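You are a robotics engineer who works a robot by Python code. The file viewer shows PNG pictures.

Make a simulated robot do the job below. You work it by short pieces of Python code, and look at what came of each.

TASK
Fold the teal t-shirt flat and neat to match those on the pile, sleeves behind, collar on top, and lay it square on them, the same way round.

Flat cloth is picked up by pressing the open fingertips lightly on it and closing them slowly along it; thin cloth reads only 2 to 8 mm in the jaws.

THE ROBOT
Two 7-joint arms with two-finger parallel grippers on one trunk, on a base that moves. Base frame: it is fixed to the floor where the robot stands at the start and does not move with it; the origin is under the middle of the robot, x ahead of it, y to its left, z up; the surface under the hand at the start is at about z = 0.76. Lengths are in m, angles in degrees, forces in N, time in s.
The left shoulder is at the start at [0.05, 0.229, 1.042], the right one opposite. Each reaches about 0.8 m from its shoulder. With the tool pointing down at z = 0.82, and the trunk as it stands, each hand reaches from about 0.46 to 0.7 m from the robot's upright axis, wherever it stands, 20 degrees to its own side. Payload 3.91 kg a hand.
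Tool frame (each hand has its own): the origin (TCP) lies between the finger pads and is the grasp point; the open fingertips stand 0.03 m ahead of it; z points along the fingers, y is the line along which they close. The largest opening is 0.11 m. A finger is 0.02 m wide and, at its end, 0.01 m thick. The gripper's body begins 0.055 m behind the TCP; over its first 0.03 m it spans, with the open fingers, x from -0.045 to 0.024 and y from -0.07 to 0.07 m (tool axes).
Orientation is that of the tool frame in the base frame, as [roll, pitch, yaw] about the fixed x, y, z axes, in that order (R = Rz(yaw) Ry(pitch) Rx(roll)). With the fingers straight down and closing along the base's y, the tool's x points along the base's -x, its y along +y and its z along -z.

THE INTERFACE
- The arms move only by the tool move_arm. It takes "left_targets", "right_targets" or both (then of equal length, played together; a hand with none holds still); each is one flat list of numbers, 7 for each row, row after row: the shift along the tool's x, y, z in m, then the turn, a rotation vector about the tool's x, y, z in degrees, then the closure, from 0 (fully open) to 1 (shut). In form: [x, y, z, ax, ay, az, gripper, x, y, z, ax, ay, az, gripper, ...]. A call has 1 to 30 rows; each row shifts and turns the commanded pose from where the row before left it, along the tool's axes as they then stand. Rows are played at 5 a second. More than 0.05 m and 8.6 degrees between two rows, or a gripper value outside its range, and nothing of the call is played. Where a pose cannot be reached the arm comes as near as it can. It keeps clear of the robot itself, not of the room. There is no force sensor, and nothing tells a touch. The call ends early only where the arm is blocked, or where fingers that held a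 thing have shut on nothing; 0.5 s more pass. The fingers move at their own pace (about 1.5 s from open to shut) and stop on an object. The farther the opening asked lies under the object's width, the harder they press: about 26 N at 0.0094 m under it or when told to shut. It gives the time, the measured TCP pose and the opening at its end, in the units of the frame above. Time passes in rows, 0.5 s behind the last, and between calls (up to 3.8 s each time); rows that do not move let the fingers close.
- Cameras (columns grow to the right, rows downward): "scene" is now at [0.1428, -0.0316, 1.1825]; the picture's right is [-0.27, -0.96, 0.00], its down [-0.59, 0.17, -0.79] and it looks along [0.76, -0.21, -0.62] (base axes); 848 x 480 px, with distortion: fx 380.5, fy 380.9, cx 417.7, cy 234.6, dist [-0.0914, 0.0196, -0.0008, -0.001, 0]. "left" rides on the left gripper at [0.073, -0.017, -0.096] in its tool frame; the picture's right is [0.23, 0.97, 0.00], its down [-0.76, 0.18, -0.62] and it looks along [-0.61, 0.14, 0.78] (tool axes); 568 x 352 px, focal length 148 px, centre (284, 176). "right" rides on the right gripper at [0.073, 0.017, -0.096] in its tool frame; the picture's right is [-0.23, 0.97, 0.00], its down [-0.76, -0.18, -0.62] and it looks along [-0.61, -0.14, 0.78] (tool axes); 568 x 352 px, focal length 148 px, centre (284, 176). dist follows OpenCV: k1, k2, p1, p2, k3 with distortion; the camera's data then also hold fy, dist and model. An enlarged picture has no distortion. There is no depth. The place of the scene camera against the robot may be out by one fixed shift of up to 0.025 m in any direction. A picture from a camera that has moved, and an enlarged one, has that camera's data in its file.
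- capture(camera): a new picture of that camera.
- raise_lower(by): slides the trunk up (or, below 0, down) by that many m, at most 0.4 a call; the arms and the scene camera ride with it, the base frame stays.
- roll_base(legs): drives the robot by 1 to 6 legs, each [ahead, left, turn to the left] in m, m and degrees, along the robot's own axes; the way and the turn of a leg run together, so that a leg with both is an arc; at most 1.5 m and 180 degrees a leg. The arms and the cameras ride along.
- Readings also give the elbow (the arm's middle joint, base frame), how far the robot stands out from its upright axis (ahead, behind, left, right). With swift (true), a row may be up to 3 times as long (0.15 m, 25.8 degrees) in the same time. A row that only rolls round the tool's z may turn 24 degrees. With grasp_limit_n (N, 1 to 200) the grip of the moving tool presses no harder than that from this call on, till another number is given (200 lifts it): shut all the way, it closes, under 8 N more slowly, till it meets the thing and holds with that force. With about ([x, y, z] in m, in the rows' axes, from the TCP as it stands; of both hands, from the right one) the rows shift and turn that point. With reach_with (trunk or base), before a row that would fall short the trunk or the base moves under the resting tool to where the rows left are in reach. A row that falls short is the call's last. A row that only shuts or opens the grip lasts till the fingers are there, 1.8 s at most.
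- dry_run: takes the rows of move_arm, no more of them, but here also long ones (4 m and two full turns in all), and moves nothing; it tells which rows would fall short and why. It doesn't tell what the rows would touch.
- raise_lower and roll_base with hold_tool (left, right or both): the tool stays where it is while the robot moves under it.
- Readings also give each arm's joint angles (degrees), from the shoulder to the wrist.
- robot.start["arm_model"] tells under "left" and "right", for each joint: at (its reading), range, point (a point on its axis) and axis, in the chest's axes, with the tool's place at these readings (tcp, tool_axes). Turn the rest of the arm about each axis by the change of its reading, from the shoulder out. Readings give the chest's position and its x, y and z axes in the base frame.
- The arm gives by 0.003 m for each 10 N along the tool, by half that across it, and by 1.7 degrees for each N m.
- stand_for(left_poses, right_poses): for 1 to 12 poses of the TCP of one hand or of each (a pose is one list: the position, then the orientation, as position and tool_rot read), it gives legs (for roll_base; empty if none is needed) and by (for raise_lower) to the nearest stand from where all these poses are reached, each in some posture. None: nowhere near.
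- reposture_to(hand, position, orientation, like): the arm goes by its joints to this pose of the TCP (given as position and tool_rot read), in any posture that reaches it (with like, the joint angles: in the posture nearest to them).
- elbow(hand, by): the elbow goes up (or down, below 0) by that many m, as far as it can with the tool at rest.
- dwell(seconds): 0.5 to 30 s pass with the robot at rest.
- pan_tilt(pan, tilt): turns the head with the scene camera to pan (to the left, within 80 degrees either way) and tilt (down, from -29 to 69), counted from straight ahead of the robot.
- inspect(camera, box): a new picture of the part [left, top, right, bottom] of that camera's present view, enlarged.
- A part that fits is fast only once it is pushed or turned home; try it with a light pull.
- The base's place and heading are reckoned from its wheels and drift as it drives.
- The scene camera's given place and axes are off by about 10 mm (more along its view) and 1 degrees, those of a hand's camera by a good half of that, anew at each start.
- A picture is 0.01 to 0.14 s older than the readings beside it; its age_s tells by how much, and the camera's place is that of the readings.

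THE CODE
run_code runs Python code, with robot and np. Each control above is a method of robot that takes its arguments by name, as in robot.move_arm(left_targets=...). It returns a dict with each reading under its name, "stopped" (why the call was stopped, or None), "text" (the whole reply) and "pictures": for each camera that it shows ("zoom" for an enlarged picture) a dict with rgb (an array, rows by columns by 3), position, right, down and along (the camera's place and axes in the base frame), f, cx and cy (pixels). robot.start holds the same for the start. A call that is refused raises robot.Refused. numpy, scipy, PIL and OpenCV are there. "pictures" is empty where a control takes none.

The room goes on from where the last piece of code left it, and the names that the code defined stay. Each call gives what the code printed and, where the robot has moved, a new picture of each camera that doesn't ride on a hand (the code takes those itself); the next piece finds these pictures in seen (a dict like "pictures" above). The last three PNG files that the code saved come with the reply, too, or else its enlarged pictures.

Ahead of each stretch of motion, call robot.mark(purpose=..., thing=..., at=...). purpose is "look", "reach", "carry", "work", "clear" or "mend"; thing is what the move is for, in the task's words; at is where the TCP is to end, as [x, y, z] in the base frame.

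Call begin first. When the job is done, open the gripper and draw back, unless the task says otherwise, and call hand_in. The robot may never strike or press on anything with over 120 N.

Request:
begin()

```text
The code runs in /workdir/runs/start0.
clock: 0.0
left_position: [0.4092, -0.0598, 1.046]
left_tool_rot: [-179.7, -0.3, -179.6]
left_width: 0.1099
left_joint angles: [118.2, 3.0, -89.8, 77.7, 117.6, -97.1, 77.0]
left_elbow: [0.3241, 0.225, 1.188]
right_position: [0.3568, -0.4563, 1.0052]
right_tool_rot: [-180.0, 0.0, 179.4]
right_width: 0.1099
right_joint angles: [2.3, 110.6, 9.5, 102.9, 112.9, -96.3, 16.1]
right_elbow: [0.0651, -0.5181, 1.1552]
trunk travel left (down, up): [-0.262, 0.241]
robot x, y, heading: [0.004, -0.0068, 0.2]
stands out: [0.46, 0.3, 0.3, 0.58]
chest position: [0.0001, -0.0, 1.0417]
chest axes: [[1.0, 0.0, 0.0], [0.0, 1.0, 0.0], [0.0, 0.0, 1.0]]
head pan, tilt: [-15.5, 38.1]
at 0 s; pictures: scene
```

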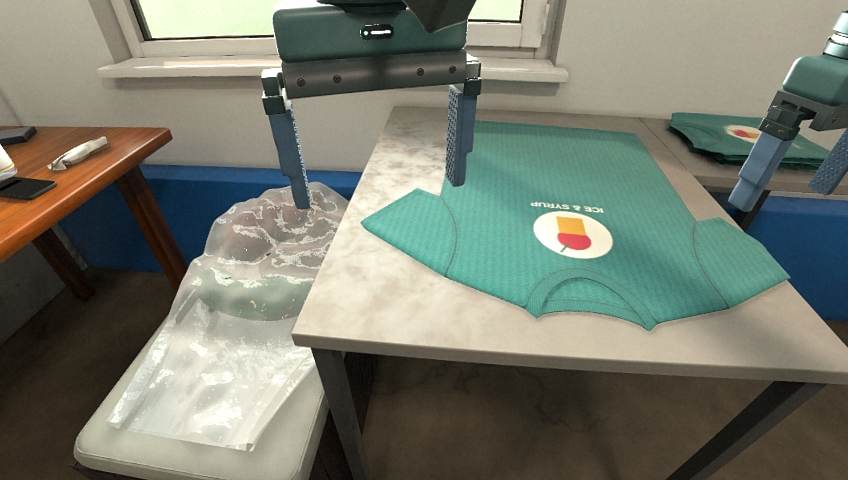

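```python
import json
print(robot.start.keys())
for k,v in robot.start.items():
    if k not in('pictures',): print(k, v)
p=robot.start['pictures']['scene']
print({k:v for k,v in p.items() if k!='rgb'})
r=robot.inspect(camera='scene',box=[640,80,848,220])
print(r['text'])
print({k:v for k,v in r['pictures']['zoom'].items() if k!='rgb'})
import os; print(os.listdir('.'))
```

```text
dict_keys(['stopped', 'text', 'clock', 'left_position', 'left_tool_rot', 'left_width', 'left_joint angles', 'left_elbow', 'right_position', 'right_tool_rot', 'right_width', 'right_joint angles', 'right_elbow', 'trunk travel left (down, up)', 'robot x, y, heading', 'stands out', 'chest position', 'chest axes', 'head pan, tilt', 'pictures', 'arm_model'])
stopped None
text clock: 0.0
left_position: [0.4092, -0.0598, 1.046]
left_tool_rot: [-179.7, -0.3, -179.6]
left_width: 0.1099
left_joint angles: [118.2, 3.0, -89.8, 77.7, 117.6, -97.1, 77.0]
left_elbow: [0.3241, 0.225, 1.188]
right_position: [0.3568, -0.4563, 1.0052]
right_tool_rot: [-180.0, 0.0, 179.4]
right_width: 0.1099
right_joint angles: [2.3, 110.6, 9.5, 102.9, 112.9, -96.3, 16.1]
right_elbow: [0.0651, -0.5181, 1.1552]
trunk travel left (down, up): [-0.262, 0.241]
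robot x, y, heading: [0.004, -0.0068, 0.2]
stands out: [0.46, 0.3, 0.3, 0.58]
chest position: [0.0001, -0.0, 1.0417]
chest axes: [[1.0, 0.0, 0.0], [0.0, 1.0, 0.0], [0.0, 0.0, 1.0]]
head pan, tilt: [-15.5, 38.1]
clock 0.0
left_position [0.4092, -0.0598, 1.046]
left_tool_rot [-179.7, -0.3, -179.6]
left_width 0.1099
left_joint angles [118.2, 3.0, -89.8, 77.7, 117.6, -97.1, 77.0]
left_elbow [0.3241, 0.225, 1.188]
right_position [0.3568, -0.4563, 1.0052]
right_tool_rot [-180.0, 0.0, 179.4]
right_width 0.1099
right_joint angles [2.3, 110.6, 9.5, 102.9, 112.9, -96.3, 16.1]
right_elbow [0.0651, -0.5181, 1.1552]
trunk travel left (down, up) [-0.262, 0.241]
robot x, y, heading [0.004, -0.0068, 0.2]
stands out [0.46, 0.3, 0.3, 0.58]
chest position [0.0001, -0.0, 1.0417]
chest axes [[1.0, 0.0, 0.0], [0.0, 1.0, 0.0], [0.0, 0.0, 1.0]]
head pan, tilt [-15.5, 38.1]
arm_model {'left': {'at': [118.17, 3.02, -89.78, 77.73, 117.64, -97.09, 76.98], 'range': [[-66.0, 170.0], [-23.0, 147.0], [-147.0, 147.0], [2.0, 144.0], [-164.0, 164.0], [-115.0, 115.0], [-172.0, 172.0]], 'point': [[0.05, 0.1646, 0.0], [0.05, 0.229, 0.0], [0.1319, 0.2339, 0.0438], [0.3238, 0.2254, 0.1467], [0.363, 0.138, 0.1681], [0.41, -0.0587, 0.1941], [0.4098, -0.0591, 0.1391]], 'axis': [[0.0, -1.0, 0.0], [-0.472, 0.0, 0.8816], [-0.8804, -0.0527, -0.4714], [0.4722, -0.0038, -0.8815], [-0.2308, 0.9646, -0.1278], [-0.9727, -0.2319, 0.0063], [0.0051, 0.0058, 1.0]], 'slides': [False, False, False, False, False, False, False], 'tcp': [0.4091, -0.0598, 0.0041], 'tool_axes': [[-1.0, -0.0067, 0.0051], [-0.0067, 1.0, -0.0058], [-0.0051, -0.0058, -1.0]]}, 'right': {'at': [2.27, 110.65, 9.46, 102.89, 112.88, -96.25, 16.06], 'range': [[-66.0, 170.0], [-23.0, 147.0], [-147.0, 147.0], [2.0, 144.0], [-164.0, 164.0], [-115.0, 115.0], [-172.0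, 172.0]], 'point': [[0.05, -0.1646, 0.0], [0.05, -0.229, 0.0], [0.0487, -0.316, 0.0328], [0.0653, -0.5179, 0.1131], [0.1613, -0.5104, 0.1313], [0.3568, -0.4563, 0.1536], [0.3568, -0.4563, 0.0986]], 'axis': [[0.0, -1.0, 0.0], [-0.9992, 0.0, -0.0395], [-0.0139, -0.9358, 0.3523], [-0.2007, 0.3478, 0.9158], [0.958, 0.2653, 0.1092], [0.2669, -0.9637, 0.0], [0.0003, 0.0001, -1.0]], 'slides': [False, False, False, False, False, False, False], 'tcp': [0.3568, -0.4563, -0.0364], 'tool_axes': [[-0.9999, 0.0102, -0.0003], [0.0102, 0.9999, 0.0001], [0.0003, 0.0001, -1.0]]}}
{'position': array([ 0.1428, -0.0316,  1.1825]), 'right': array([-0.2677, -0.9635,  0.    ]), 'down': array([-0.5941,  0.1651, -0.7872]), 'along': array([ 0.7585, -0.2108, -0.6166]), 'f': 380.5, 'cx': 417.7, 'cy': 234.6, 'fy': 380.9, 'dist': array([-0.0914,  0.0196, -0.0008, -0.001 ,  0.    ]), 'model': 'radial', 'age_s': 0.027}
3.08 times; it has an f, cx and cy of its own
{'position': array([ 0.1428, -0.0316,  1.1825]), 'right': array([-0.2677, -0.9635,  0.    ]), 'down': array([-0.5941,  0.1651, -0.7872]), 'along': array([ 0.7585, -0.2108, -0.6166]), 'f': 1171.3, 'cx': -654.7, 'cy': 527.8, 'age_s': 0.027}
['now.json', '.link', '.new', '.mark', '.shown', 'printed.txt', 'pics']
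at 0 s; pictures: 002_zoom.png
```

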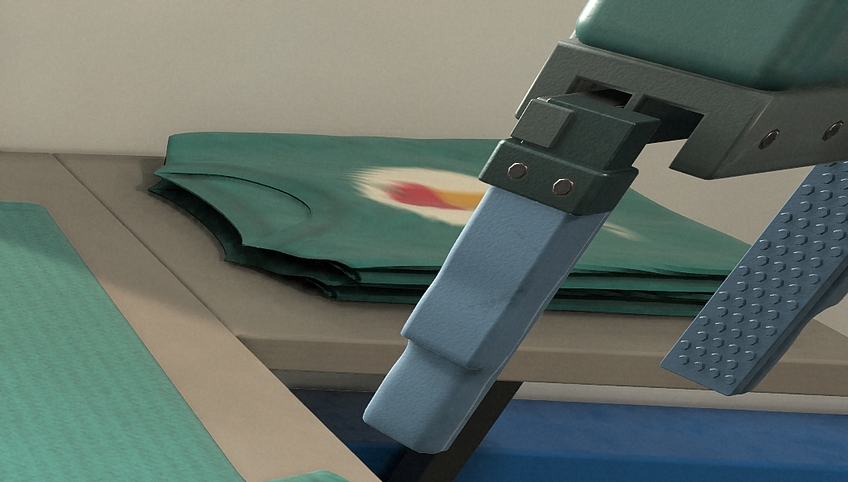

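```python
import cv2
from PIL import Image
from scipy.spatial.transform import Rotation as Rot
np.set_printoptions(precision=4,suppress=True)
def proj(p,P):
    P=np.atleast_2d(np.asarray(P,float)); d=P-p['position']
    x=d@p['right'];y=d@p['down'];z=d@p['along']
    x=x/z;y=y/z
    if 'dist' in p and p['dist'] is not None:
        k1,k2,p1,p2,k3=p['dist']; r2=x*x+y*y
        s=1+k1*r2+k2*r2*r2+k3*r2**3
        x,y=x*s+2*p1*x*y+p2*(r2+2*x*x), y*s+p1*(r2+2*y*y)+2*p2*x*y
    u=p['f']*x+p['cx']; v=p.get('fy',p['f'])*y+p['cy']
    u[z<=0]=-1e4
    return np.stack([u,v],1)
def ray(p,uv):
    uv=np.atleast_2d(np.asarray(uv,float))
    K=np.array([[p['f'],0,p['cx']],[0,p.get('fy',p['f']),p['cy']],[0,0,1]])
    D=np.array(p['dist'],float) if 'dist' in p and p['dist'] is not None else np.zeros(5)
    n=cv2.undistortPointsIter(uv.reshape(-1,1,2),K,D,None,None,(3,50,1e-9)).reshape(-1,2)
    return n[:,:1]*p['right']+n[:,1:]*p['down']+p['along']
def onz(p,uv,z=0.76):
    d=ray(p,uv); t=(z-p['position'][2])/d[:,2]
    return p['position']+d*t[:,None]
def ortho(p,x0,x1,y0,y1,z=0.76,s=1000,grid=0.1,name=None):
    # up = +x, left = +y
    H=int((x1-x0)*s);W=int((y1-y0)*s)
    xs=x1-(np.arange(H)+.5)/s; ys=y1-(np.arange(W)+.5)/s
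    X,Y=np.meshgrid(xs,ys,indexing='ij')
    uv=proj(p,np.stack([X.ravel(),Y.ravel(),np.full(X.size,z)],1)).astype(np.float32)
    im=cv2.remap(np.ascontiguousarray(p['rgb']),uv[:,0].reshape(H,W),uv[:,1].reshape(H,W),cv2.INTER_CUBIC)
    if grid:
        ov=im.copy()
        for gx in np.arange(np.ceil(x0/grid)*grid,x1,grid):
            r=int(round((x1-gx)*s)); cv2.line(ov,(0,r),(W,r),(255,255,0),1); cv2.putText(im,'%.2f'%gx,(2,r-2),0,0.4,(255,0,0),1);cv2.putText(ov,'%.2f'%gx,(2,r-2),0,0.4,(255,0,0),1)
        for gy in np.arange(np.ceil(y0/grid)*grid,y1,grid):
            c=int(round((y1-gy)*s)); cv2.line(ov,(c,0),(c,H),(255,255,0),1); cv2.putText(im,'%.2f'%gy,(c+2,12),0,0.4,(255,0,0),1);cv2.putText(ov,'%.2f'%gy,(c+2,12),0,0.4,(255,0,0),1)
        im=cv2.addWeighted(im,0.7,ov,0.3,0)
    if name: Image.fromarray(im).save(name)
    return im
s0=robot.start['pictures']['scene']
robot.mark(purpose='look',thing='teal t-shirt and the pile',at=[0.3568,-0.4563,1.0052])
r=robot.pan_tilt(pan=-42,tilt=36)
print(r['text'])
s1=r['pictures']['scene'] if r['pictures'] else robot.capture(camera='scene')['pictures']['scene']
ortho(s0,0.2,1.3,-1.1,0.2,s=800,name='o0.png')
ortho(s1,0.2,1.3,-1.3,0.2,s=800,name='o1.png');
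```

```text
clock: 1.3
left_position: [0.4092, -0.0599, 1.046]
left_tool_rot: [-179.7, -0.3, -179.6]
left_width: 0.1099
left_joint angles: [118.2, 3.0, -89.8, 77.7, 117.6, -97.1, 77.0]
left_elbow: [0.3241, 0.225, 1.188]
right_position: [0.3568, -0.4563, 1.0052]
right_tool_rot: [-180.0, 0.0, 179.4]
right_width: 0.1099
right_joint angles: [2.3, 110.7, 9.5, 102.9, 112.9, -96.3, 16.1]
right_elbow: [0.0651, -0.5181, 1.1552]
trunk travel left (down, up): [-0.262, 0.241]
robot x, y, heading: [0.004, -0.0068, 0.2]
stands out: [0.46, 0.3, 0.3, 0.58]
chest position: [0.0001, -0.0, 1.0417]
chest axes: [[1.0, 0.0, 0.0], [0.0, 1.0, 0.0], [0.0, 0.0, 1.0]]
head pan, tilt: [-42.0, 36.1]
at 1 s; pictures: scene, o0.png, o1.png
```

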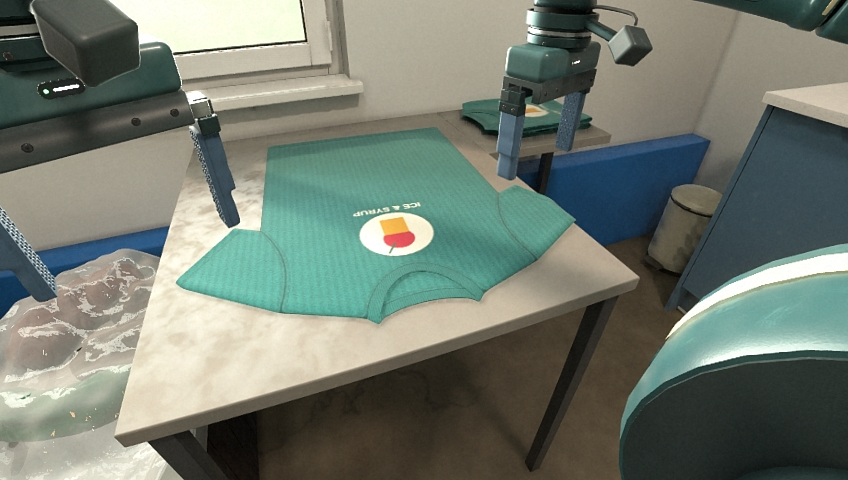

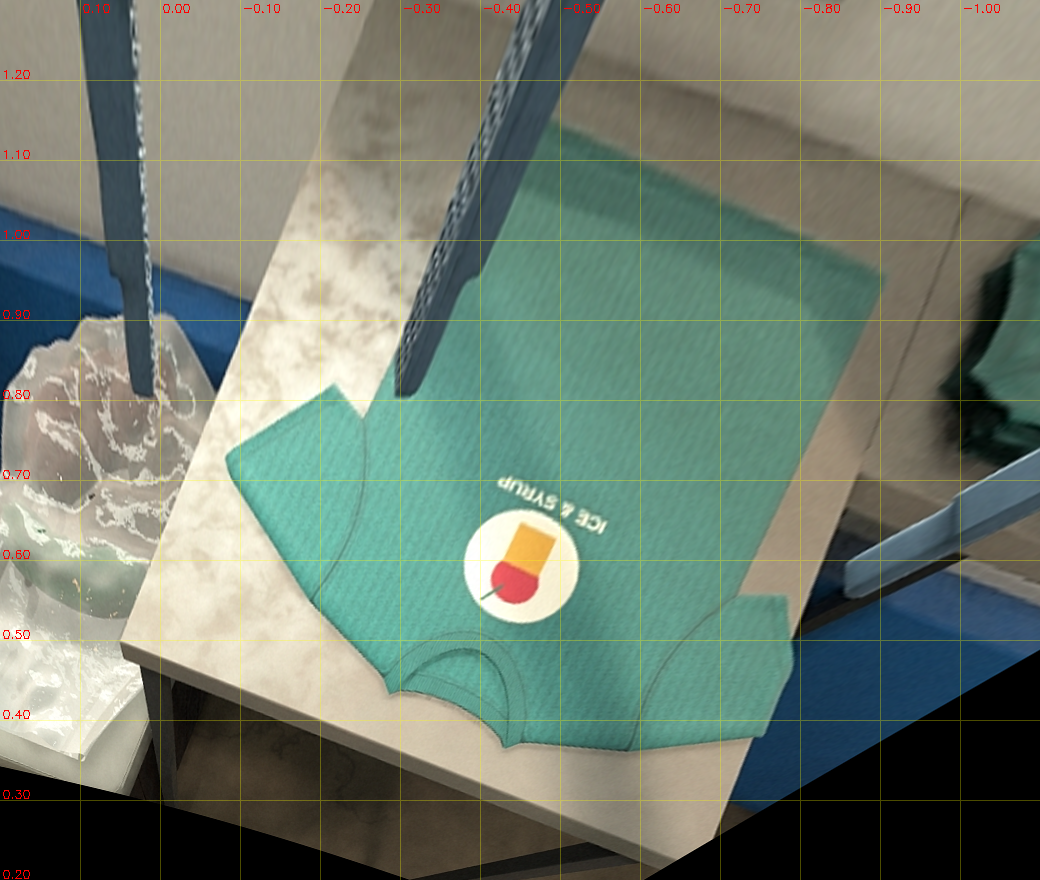

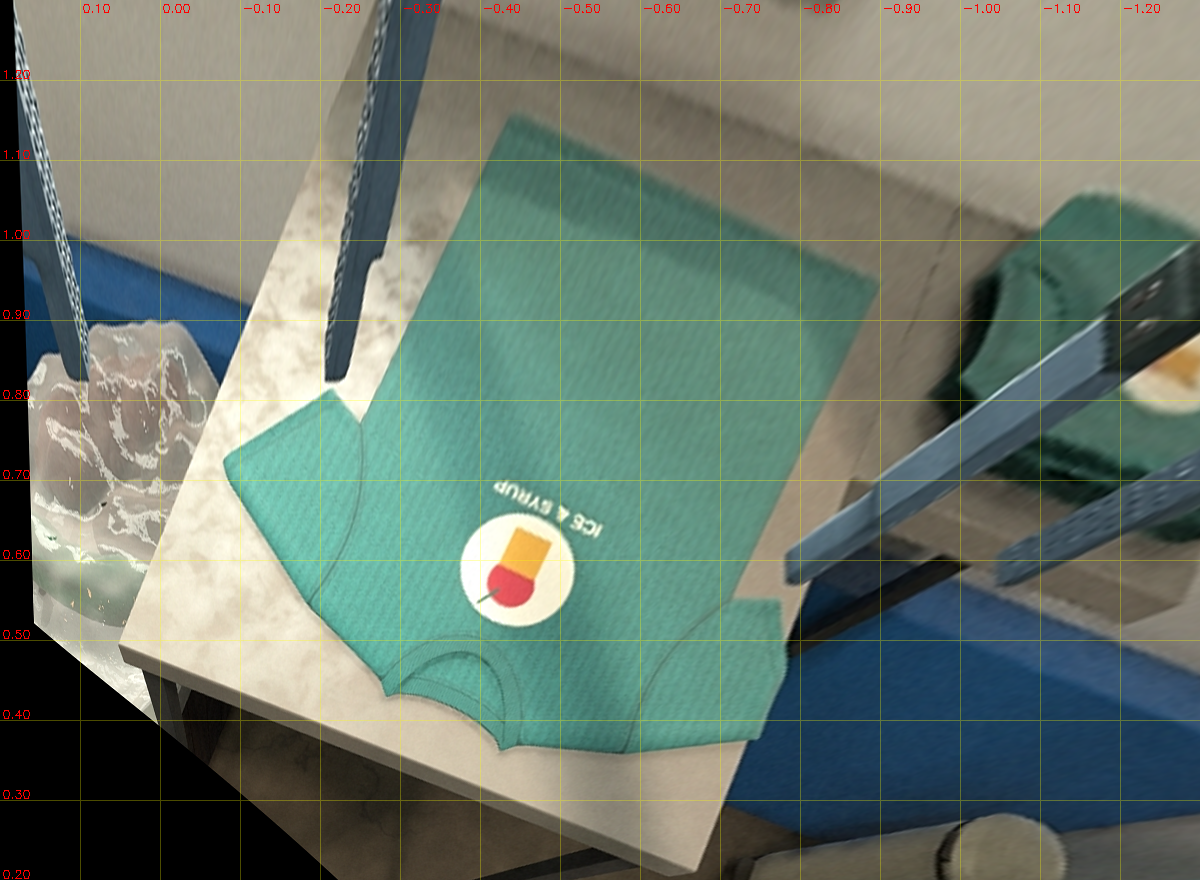

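```python
cl=robot.capture(camera='left')['pictures']['left']
cr=robot.capture(camera='right')['pictures']['right']
Image.fromarray(cl['rgb']).resize((1136,704),Image.LANCZOS).save('l.png')
Image.fromarray(cr['rgb']).resize((1136,704),Image.LANCZOS).save('r.png')
z1=robot.inspect(camera='scene',box=[440,70,630,178])['pictures']['zoom']
Image.fromarray(z1['rgb']).save('z.png')
print({k:v for k,v in cl.items() if k!='rgb'});print({k:v for k,v in cr.items() if k!='rgb'})
```

```text
{'position': array([ 0.3377, -0.077 ,  1.1422]), 'right': array([-0.2342,  0.9722, -0.0029]), 'down': array([0.7634, 0.1857, 0.6186]), 'along': array([ 0.6019,  0.1426, -0.7858]), 'f': 148.5, 'cx': 284.0, 'cy': 176.0, 'age_s': 0.047}
{'position': array([ 0.284 , -0.4383,  1.1001]), 'right': array([0.2366, 0.9716, 0.0016]), 'down': array([ 0.7597, -0.1861,  0.6231]), 'along': array([ 0.6057, -0.1463, -0.7821]), 'f': 148.5, 'cx': 284.0, 'cy': 176.0, 'age_s': 0.035}
at 1 s; pictures: l.png, r.png, z.png
```

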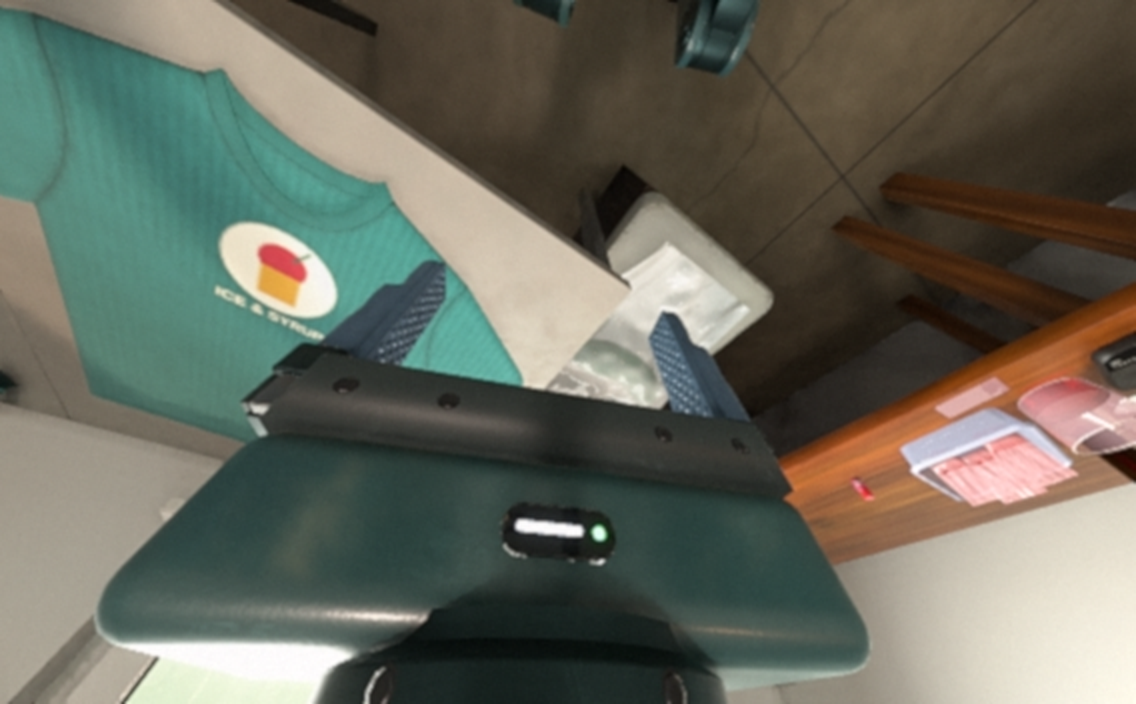

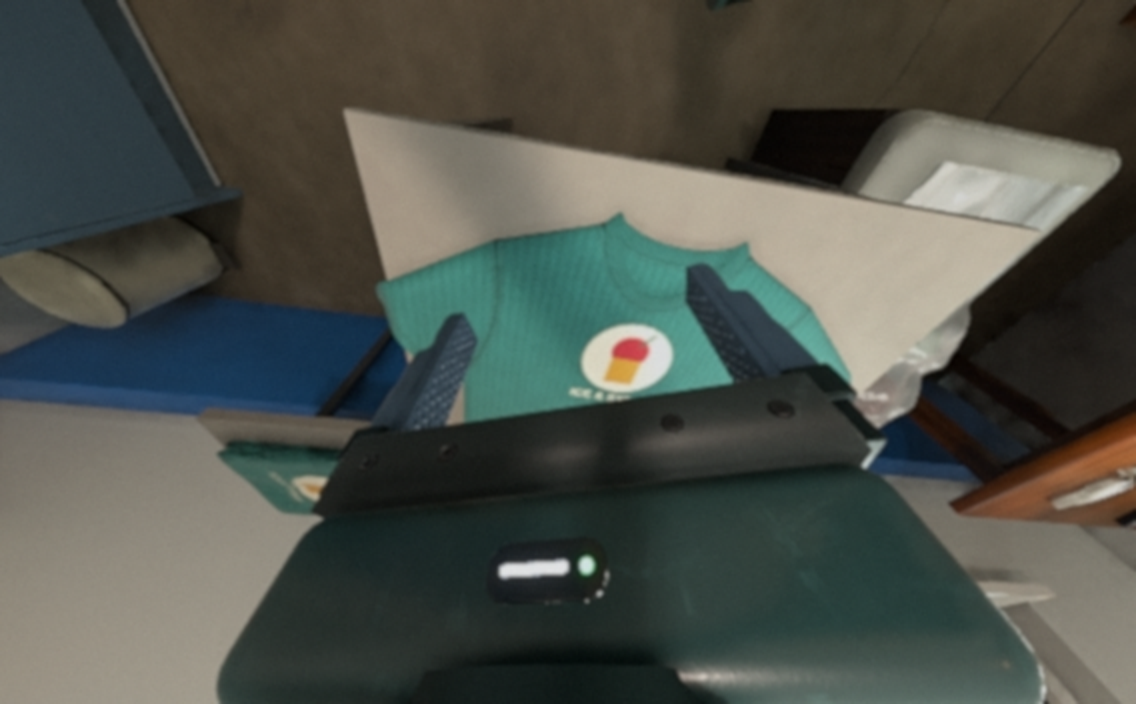

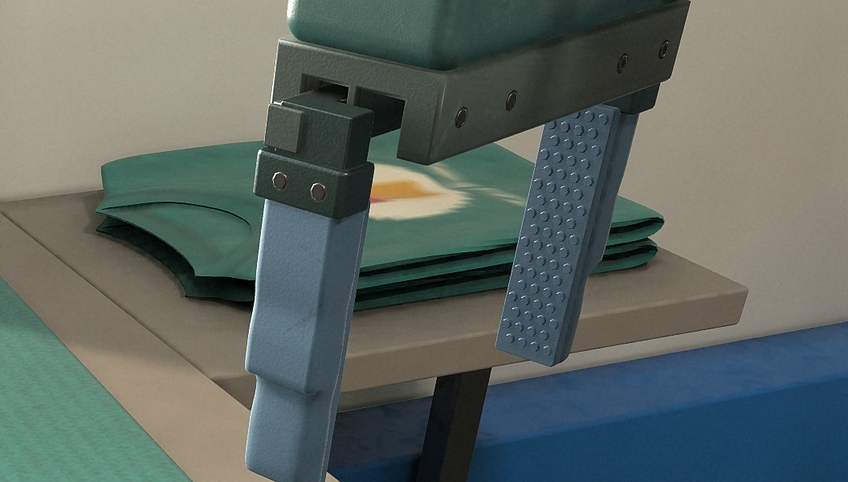

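```python
za=robot.inspect(camera='scene',box=[350,250,500,335])['pictures']['zoom']
zb=robot.inspect(camera='scene',box=[470,175,620,260])['pictures']['zoom']
zc=robot.inspect(camera='scene',box=[165,215,315,300])['pictures']['zoom']
for n,z in zip('abc',(za,zb,zc)): Image.fromarray(z['rgb']).save(n+'.png')
```

```text
at 1 s; pictures: a.png, b.png, c.png
```

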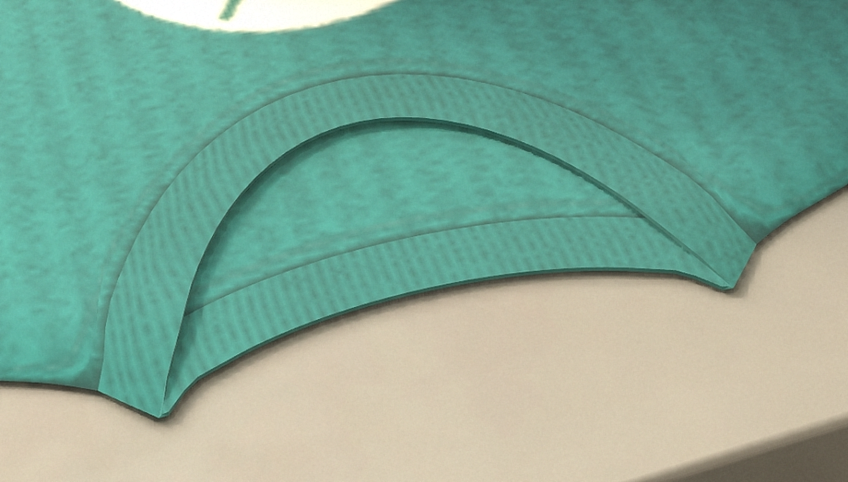

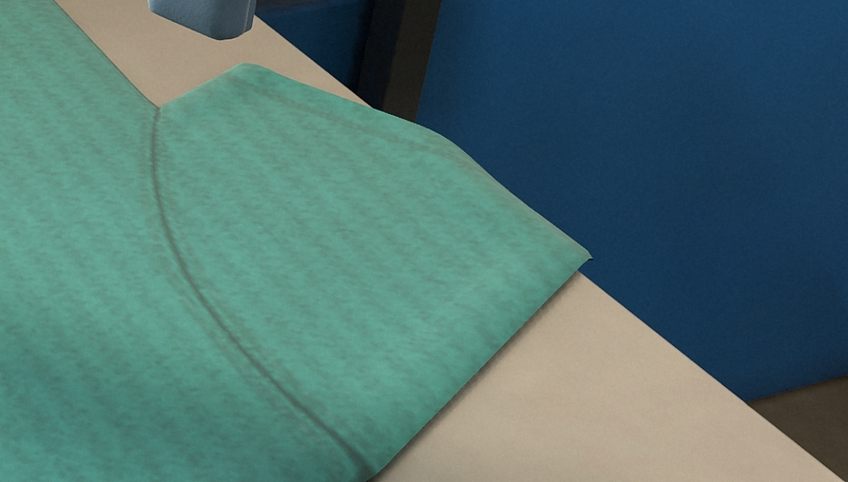

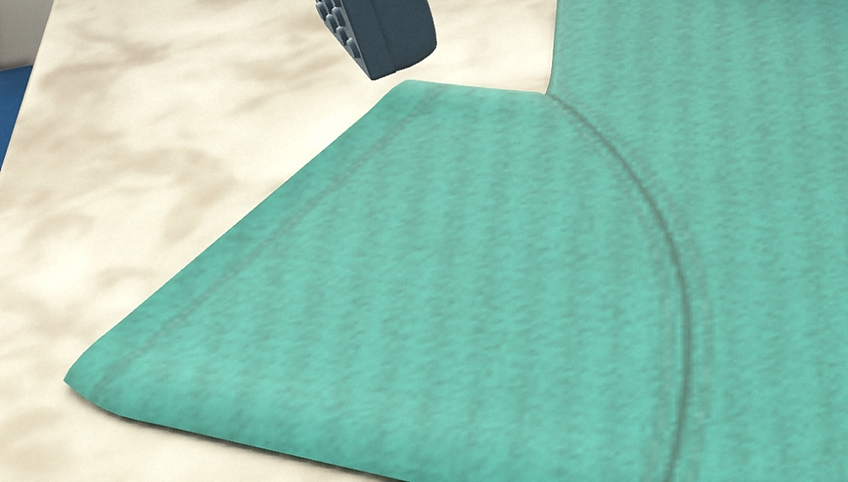

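```python
def tri(obs):
    A=np.zeros((3,3));b=np.zeros(3)
    for p,uv in obs:
        d=ray(p,uv)[0];d/=np.linalg.norm(d);M=np.eye(3)-np.outer(d,d);A+=M;b+=M@p['position']
    X=np.linalg.solve(A,b)
    return X,[np.round(proj(p,X)[0]-uv,1) for p,uv in obs]
print('near-left',tri([(s0,(293,333)),(s1,(115,435)),(cl,(630/2,285/2)),(cr,(1038/2,229/2))]))
print('near-right',tri([(s1,(639,277)),(cr,(344/2,108/2))]))
print('collar L',tri([(s0,(537,318)),(s1,(379,323)),(cl,(386/2,182/2)),(cr,(748/2,242/2))]))
print('collar R',tri([(s0,(651,330)),(s1,(479,301)),(cl,(223/2,69/2)),(cr,(621/2,212/2))]))
print('logo',tri([(s0,(573,235)),(s1,(396.5,234)),(cl,(278/2,270/2)),(cr,(627/2,358/2))]))
print('hemR',tri([(s0,(635,133)),(s1,(436,127)),(cl,(90/2,393/2))]))
print('floor pts s1',onz(s1,[(531,470),(668,307),(648,262),(690,275),(606,244)],0))
print('floor pts cr',onz(cr,np.array([(243,192),(215,185),(95,0),(228,265),(190,296),(380,316),(510,122)])/2,0))
print('cab top',tri([(s1,(763,100))]*1+[(cr,(0,250/2))]))
ortho(cr,-0.8,1.4,-2.2,0.6,z=0,s=350,grid=0.2,name='a.png');ortho(s1,-0.8,1.4,-2.2,0.6,z=0,s=350,grid=0.2,name='b.png');ortho(cl,-0.8,1.4,-1.4,1.4,z=0,s=350,grid=0.2,name='c.png');
```

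```text
near-left (array([0.5012, 0.05  , 0.7544]), [array([-1.4,  1. ]), array([ 1.9, -2.2]), array([-0.6,  1.2]), array([ 1.1, -2. ])])
near-right (array([ 0.2198, -0.6279,  0.7795]), [array([-11.5,   0.1]), array([-11.9, -10.1])])
collar L (array([ 0.4324, -0.2752,  0.7663]), [array([-7.5, -1.2]), array([-6.7, -0.8]), array([-7. , -5.3]), array([-2.4, -2. ])])
collar R (array([ 0.3657, -0.4102,  0.7697]), [array([-11.5,  -0.9]), array([-8.5, -1.2]), array([-14.2, -12. ]), array([-4. , -2.8])])
logo (array([ 0.5702, -0.4235,  0.7737]), [array([-5.6,  1.4]), array([-4.3,  0.9]), array([-7.5, -3.9]), array([-1.1,  0.9])])
hemR (array([ 1.0554, -1.0111,  0.6961]), [array([-3.2,  3. ]), array([-0.1,  1.3]), array([-6.9,  2. ])])
floor pts s1 [[ 0.2349 -0.6328  0.    ]
 [ 0.2027 -1.6208  0.    ]
 [ 0.3895 -1.866   0.    ]
 [ 0.2034 -1.9239  0.    ]
 [ 0.6062 -1.8464  0.    ]]
floor pts cr [[ 0.2226 -1.5283  0.    ]
 [ 0.1844 -1.5986  0.    ]
 [-0.201  -1.5023  0.    ]
 [ 0.4118 -1.8089  0.    ]
 [ 0.4808 -2.0828  0.    ]
 [ 0.7502 -1.3848  0.    ]
 [ 0.2589 -0.6052  0.    ]]
cab top (array([ 0.2168, -0.5661,  1.0643]), [array([-75.6,  10.3]), array([-3192.8, -1179.9])])
at 1 s; pictures: a.png, b.png, c.png
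```

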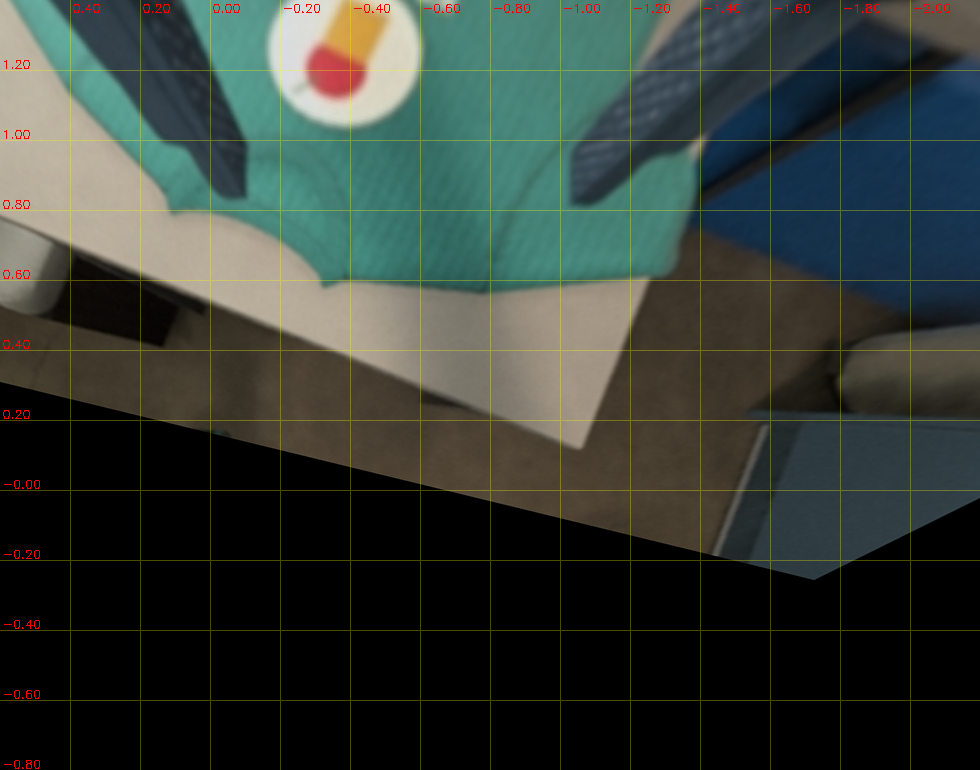

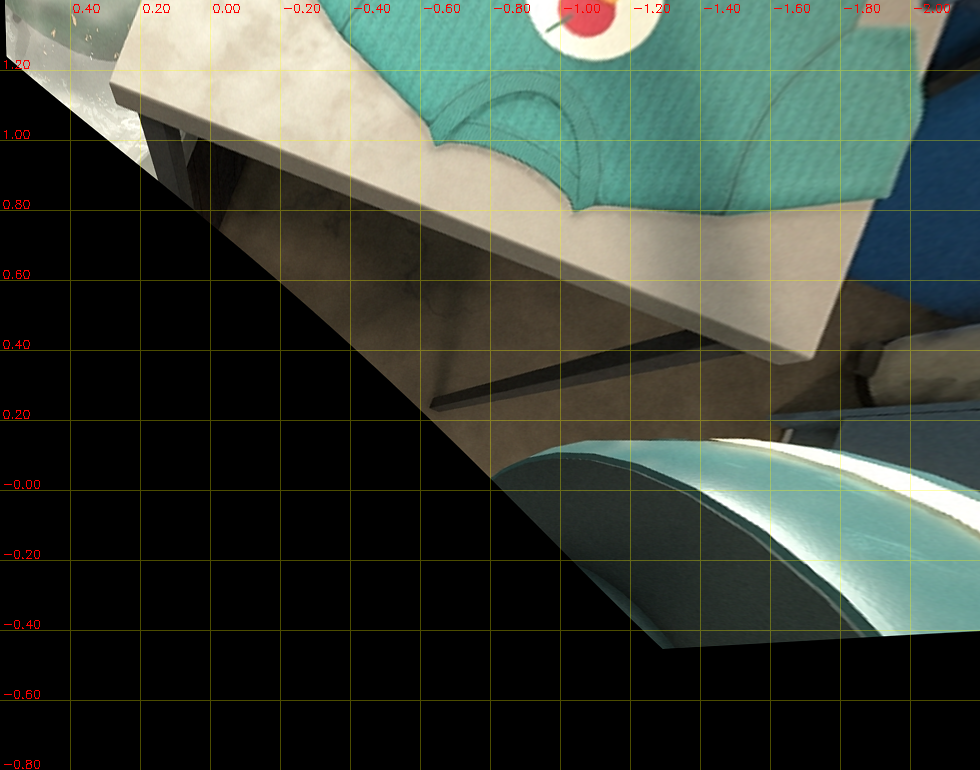

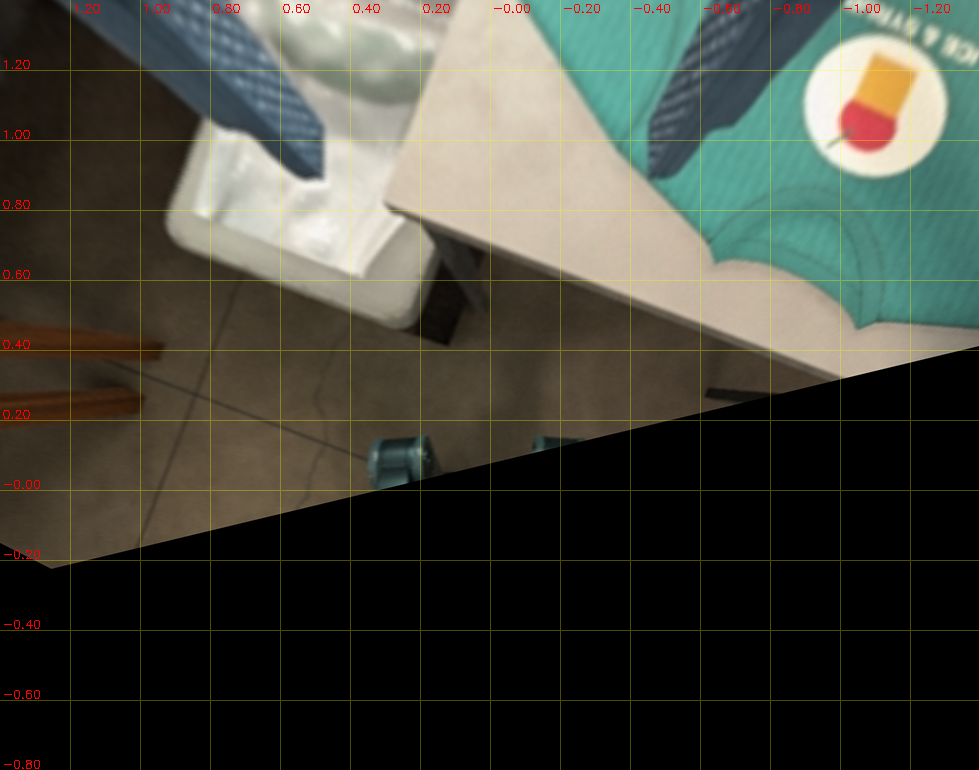

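```python
ortho(cl,0.15,1.1,-0.95,0.15,z=0.762,s=900,name='a.png');ortho(cr,0.15,1.1,-0.95,0.15,z=0.762,s=900,name='b.png');ortho(s1,0.15,1.1,-0.95,0.15,z=0.762,s=900,name='c.png');
print({k:v for k,v in s1.items() if k!='rgb'})
```

```text
{'position': array([ 0.1184, -0.0802,  1.1866]), 'right': array([-0.6688, -0.7434,  0.    ]), 'down': array([-0.4379,  0.394 , -0.8081]), 'along': array([ 0.6008, -0.5405, -0.589 ]), 'f': 380.5, 'cx': 417.7, 'cy': 234.6, 'fy': 380.9, 'dist': array([-0.0914,  0.0196, -0.0008, -0.001 ,  0.    ]), 'model': 'radial', 'age_s': 0.041}
at 1 s; pictures: a.png, b.png, c.png
```

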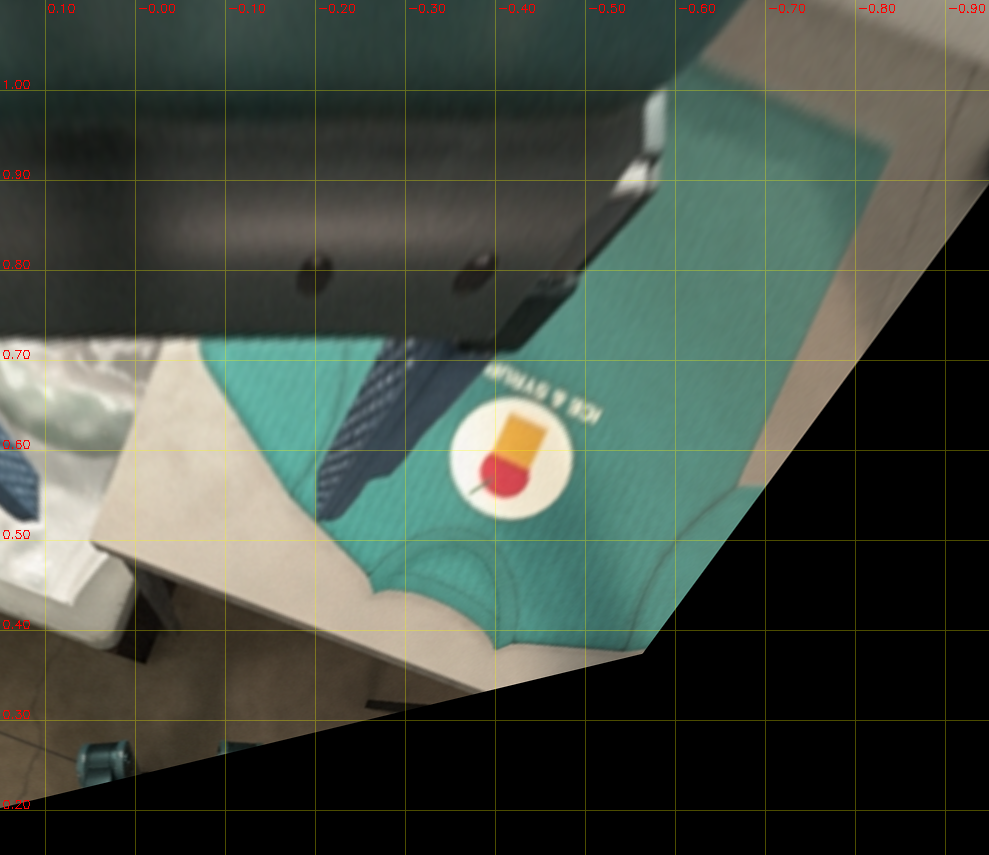

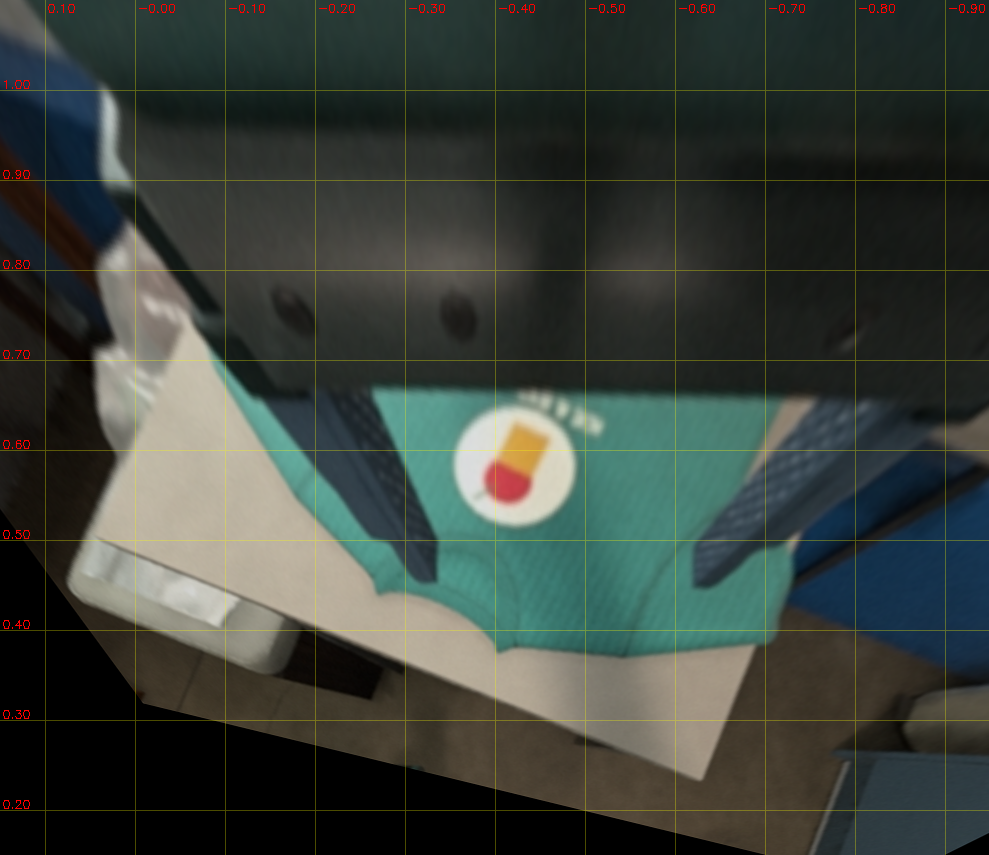

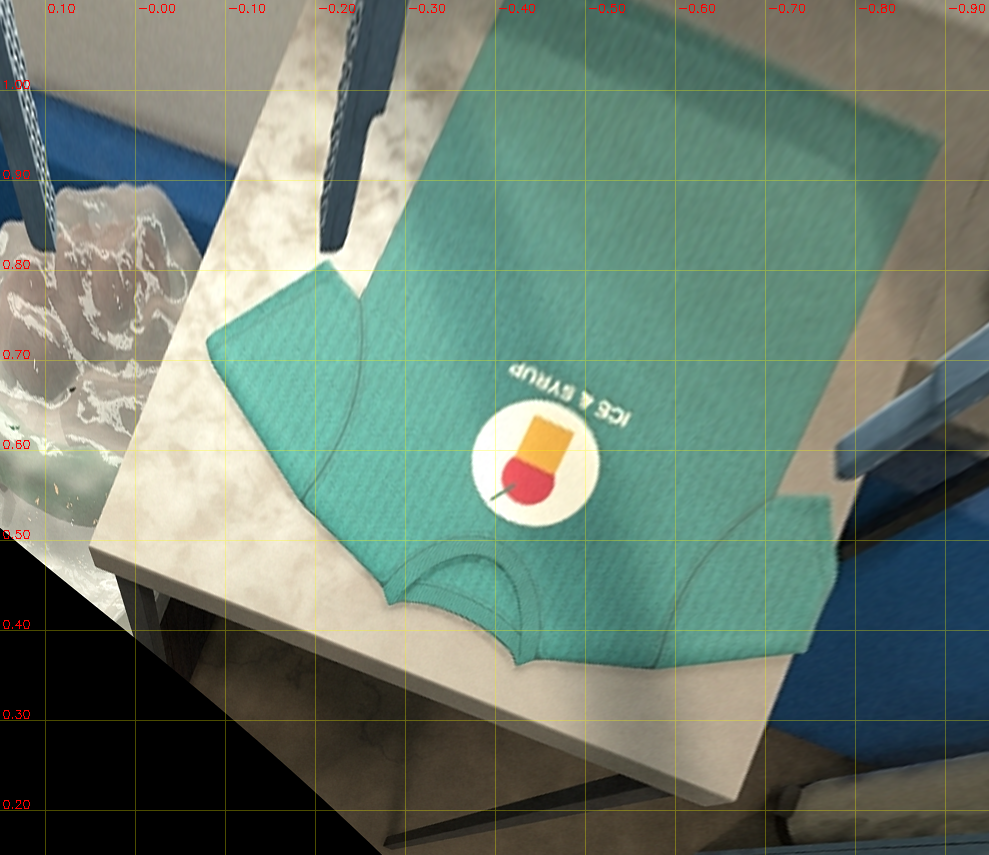

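```python
zf1=robot.inspect(camera='scene',box=[470,115,612,195])['pictures']['zoom']
zf2=robot.inspect(camera='scene',box=[150,160,292,240])['pictures']['zoom']
zf3=robot.inspect(camera='scene',box=[0,235,142,315])['pictures']['zoom']
def RT(rot): return Rot.from_euler('xyz',rot,degrees=True).as_matrix()
st=robot.start
def tipc(pos,rot,w):
    R=RT(rot);o=[]
    for sy in(1,-1):
        for dy in(0,0.01):
            for sx in(1,-1): o.append(np.array(pos)+R@np.array([sx*0.01,sy*(w/2+dy),0.03]))
    return np.array(o)
TL=tipc(st['left_position'],st['left_tool_rot'],0.11);TR=tipc(st['right_position'],st['right_tool_rot'],0.11)
for n,z,T in zip('abc',(zf1,zf2,zf3),(TR,TL,TL)):
    im=z['rgb'].copy()
    for i,q in enumerate(proj(z,T)):
        cv2.circle(im,tuple(int(v) for v in q),3,(255,0,0),-1);cv2.putText(im,str(i),(int(q[0])+4,int(q[1])),0,0.5,(255,255,0),1)
    Image.fromarray(im).save(n+'.png')
```

```text
at 1 s; pictures: a.png, b.png, c.png
```

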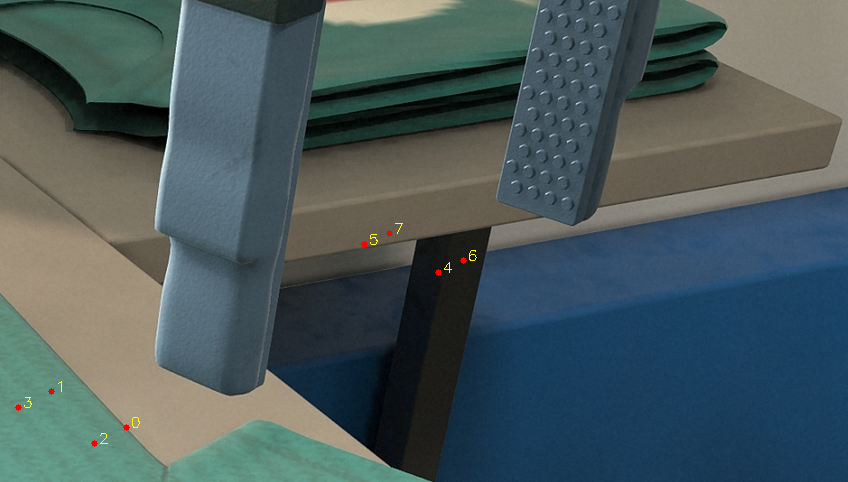

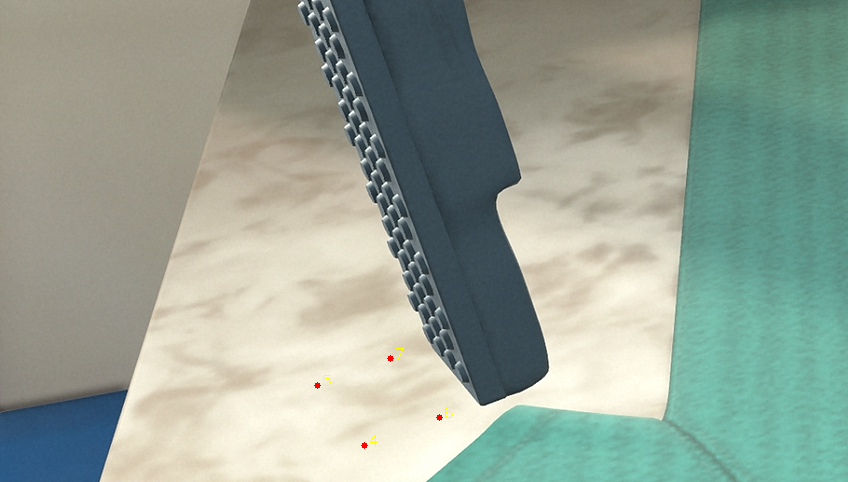

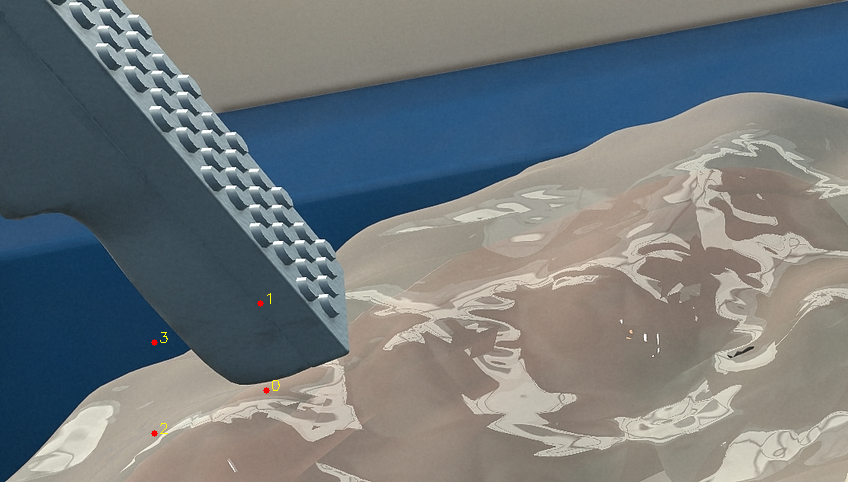

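```python
from scipy.optimize import least_squares
z0=dict(position=s0['position'],right=s0['right'],down=s0['down'],along=s0['along'],f=1171.3,cx=-654.7,cy=527.8)
def corr(p,c,heading=0):
    q=dict(p);M=np.stack([p['right'],p['down'],p['along']],1)
    Rz=Rot.from_euler('z',heading,degrees=True).as_matrix()
    q['position']=p['position']+M@c[3:6]+(Rz@c[6:9] if len(c)>6 else 0)
    M2=M@Rot.from_rotvec(c[:3]).as_matrix()
    q['right'],q['down'],q['along']=M2.T
    return q
def o2p(p,cr_): return proj(p,[1.1-(cr_[1]+.5)/900,0.15-(cr_[0]+.5)/900,0.762])[0]
def o02p(c): return proj(s0,[1.3-(c[1]+.5)/800,0.2-(c[0]+.5)/800,0.76])[0]
PT=[(0,dict(l=(92,541),r=(95,537),s=(89,546),o=(120,643))),(.003,dict(l=(374,593),r=(379,595),s=(388,604),o=(390,693))),(.003,dict(l=(495,649),r=(498,653),s=(518,665),o=(507,747))),
(.004,dict(l=(511,458),r=(515,466),s=(535.5,462.5),o=(521,566))),(.003,dict(l=(738,487),s=(776,496),o=(737,596))),(.003,dict(l=(891,151),s=(942,143),o=(886,275))),(.003,dict(l=(624,650),r=(623,657),s=(654,668),o=(628,750))),
(0,dict(r=(702,780),s=(737,799))),(.003,dict(l=(291,495),r=(297,497),s=(302,500),o=(314,602)))]
cams=dict(l=cl,r=cr,s=s1,o=s0)
OB=[(i,k,(o02p(v) if k=='o' else o2p(cams[k],v))) for i,(dz,d) in enumerate(PT) for k,v in d.items()]
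FO=[(zf1,'R',5,(497,201)),(zf1,'R',4,(574,225)),(zf1,'R',0,(265,383)),(zf2,'L',4,(479,405)),(zf3,'L',0,(349,353)),(zf3,'L',1,(344,268)),(z0,'R',5,(660,363)),(z0,'R',4,(729,396)),(s0,'L',0,(310,207)),(s0,'L',4,(454,186))]
def res(x):
    cs,cL,cR,dL,dR,zt=x[:9],x[9:15],x[15:21],x[21:24],x[24:27],x[27];P=x[28:].reshape(-1,2)
    C=dict(l=corr(cl,cL),r=corr(cr,cR),s=corr(s1,cs),o=corr(s0,cs));C['l']['position']=C['l']['position']+dL;C['r']['position']=C['r']['position']+dR
    o=[]
    for i,k,uv in OB: o+=list((proj(C[k],[*P[i],zt+PT[i][0]])[0]-uv)/0.8)
    for z,h,i,uv in FO: o+=list((proj(corr(z,cs),(TL[i]+dL if h=='L' else TR[i]+dR))[0]-uv)/(z['f']/380*1.0))
    o+=list(cs[:3]/0.012)+list(cs[3:6]/0.007)+list(cs[6:]/0.014)+list(cL[:3]/0.007)+list(cL[3:]/0.004)+list(cR[:3]/0.007)+list(cR[3:]/0.004)+list(dL/0.002)+list(dR/0.002)+[(zt-0.76)/0.005]
    return np.array(o)
x0=np.r_[np.zeros(27),0.76,np.array([onz(s1,o2p(s1,d['s']))[0,:2] for _,d in PT]).ravel()]
sol=least_squares(res,x0);x=sol.x
print(np.round(sol.fun,1));print('scene',np.degrees(x[:3]),x[3:9]);print('L',np.degrees(x[9:12]),x[12:15],x[21:24]);print('R',np.degrees(x[15:18]),x[18:21],x[24:27]);print('zt',x[27]);print(x[28:].reshape(-1,2))
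CS,CL,CR=x[:9].copy(),x[9:15].copy(),x[15:21].copy();ZT=x[27]
```

```text
[ 1.2  1.1 -0.2 -0.4  0.4  0.8  0.4 -0.9  0.3  0.5  1.1 -0.2  0.9 -0.6
 -0.1 -0.1 -0.7 -0.1 -0.1 -0.1 -0.2 -0.3 -0.7  0.4  0.2  0.1  0.3  0.8
  0.2  0.5  0.4  0.   0.1 -0.1 -0.1  0.4  0.2 -0.4  0.1  0.5 -0.7  0.5
  0.9  0.   0.1 -0.7 -0.8  0.3 -0.5  0.1 -0.4 -0.1 -0.2  0.3 -0.1  0.4
 -0.2 -0.1  0.1  0.   1.6  0.2 -1.6 -0.6 -0.6 -0.4 -0.   0.1 -0.1 -0.4
  0.  -1.2 -0.2  0.3 -0.7 -0.4 -0.4  0.4  0.7 -0.   0.8  1.5  0.  -0.2
  0.2 -0.9  0.1 -0.6  0.5  0.1  1.1  0.4 -0.8 -0.2  0.1  0.6  1.7  1.4
 -2.2 -0.6  0.7 -1.4  0.1  1.2 -1.7  0.1 -0.1 -0.2 -0.3  0.1  0.4 -0.3]
scene [ 0.1192 -0.6355  0.0931] [-0.0041  0.0032  0.0005  0.0159  0.0051 -0.0111]
L [-0.0908  0.0201  0.2242] [ 0.0067  0.0054 -0.0088] [ 0.0003 -0.0002 -0.0004]
R [-0.2547  0.2936 -0.5654] [ 0.0004  0.0049 -0.0067] [-0.0006  0.0001  0.0009]
zt 0.7584554447771253
[[ 0.5046  0.0621]
 [ 0.4414 -0.2637]
 [ 0.3765 -0.4025]
 [ 0.5934 -0.4192]
 [ 0.5594 -0.6774]
 [ 0.9436 -0.8538]
 [ 0.3739 -0.5471]
 [ 0.2336 -0.6396]
 [ 0.5525 -0.1703]]
at 1 s; pictures: none, as the robot has not moved
```

```python
s1c=corr(s1,CS);s0c=corr(s0,CS)
NL=np.array([0.5046,0.0621]);NR=np.array([0.2336,-0.6396])
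B=(NL-NR)/np.linalg.norm(NL-NR);A=np.array([B[1],-B[0]]);TH=np.degrees(np.arctan2(A[1],A[0]));O=NR.copy()
print(A,B,TH,np.linalg.norm(NL-NR))
def W(a,b,z): return np.array([*(O+a*A+b*B),z])
def T(P):
    P=np.atleast_2d(P);return np.stack([(P[:,:2]-O)@A,(P[:,:2]-O)@B,P[:,2]],1)
def tcam(p):
    q=dict(p);M=np.array([[*A,0],[*B,0],[0,0,1]])
    q['position']=T(p['position'])[0]
    for k in('right','down','along'): q[k]=M@p[k]
    return q
ortho(tcam(s1c),-0.05,0.95,-0.5,0.8,z=0.761,s=900,name='a.png')
ortho(tcam(corr(z1,CS)),0.45,0.95,-0.5,0.1,z=0.80,s=1600,grid=0.05,name='b.png')
ortho(tcam(corr(z1,CS)),0.45,0.95,-0.5,0.1,z=0.7585,s=1600,grid=0.05,name='c.png')
print(T([[0.004,-0.0068,0]]))
```

```text
[ 0.9328 -0.3603] [0.3603 0.9328] -21.116806658041174 0.7522126627490393
[[-0.4422  0.5076  0.    ]]
at 1 s; pictures: a.png, b.png, c.png
```

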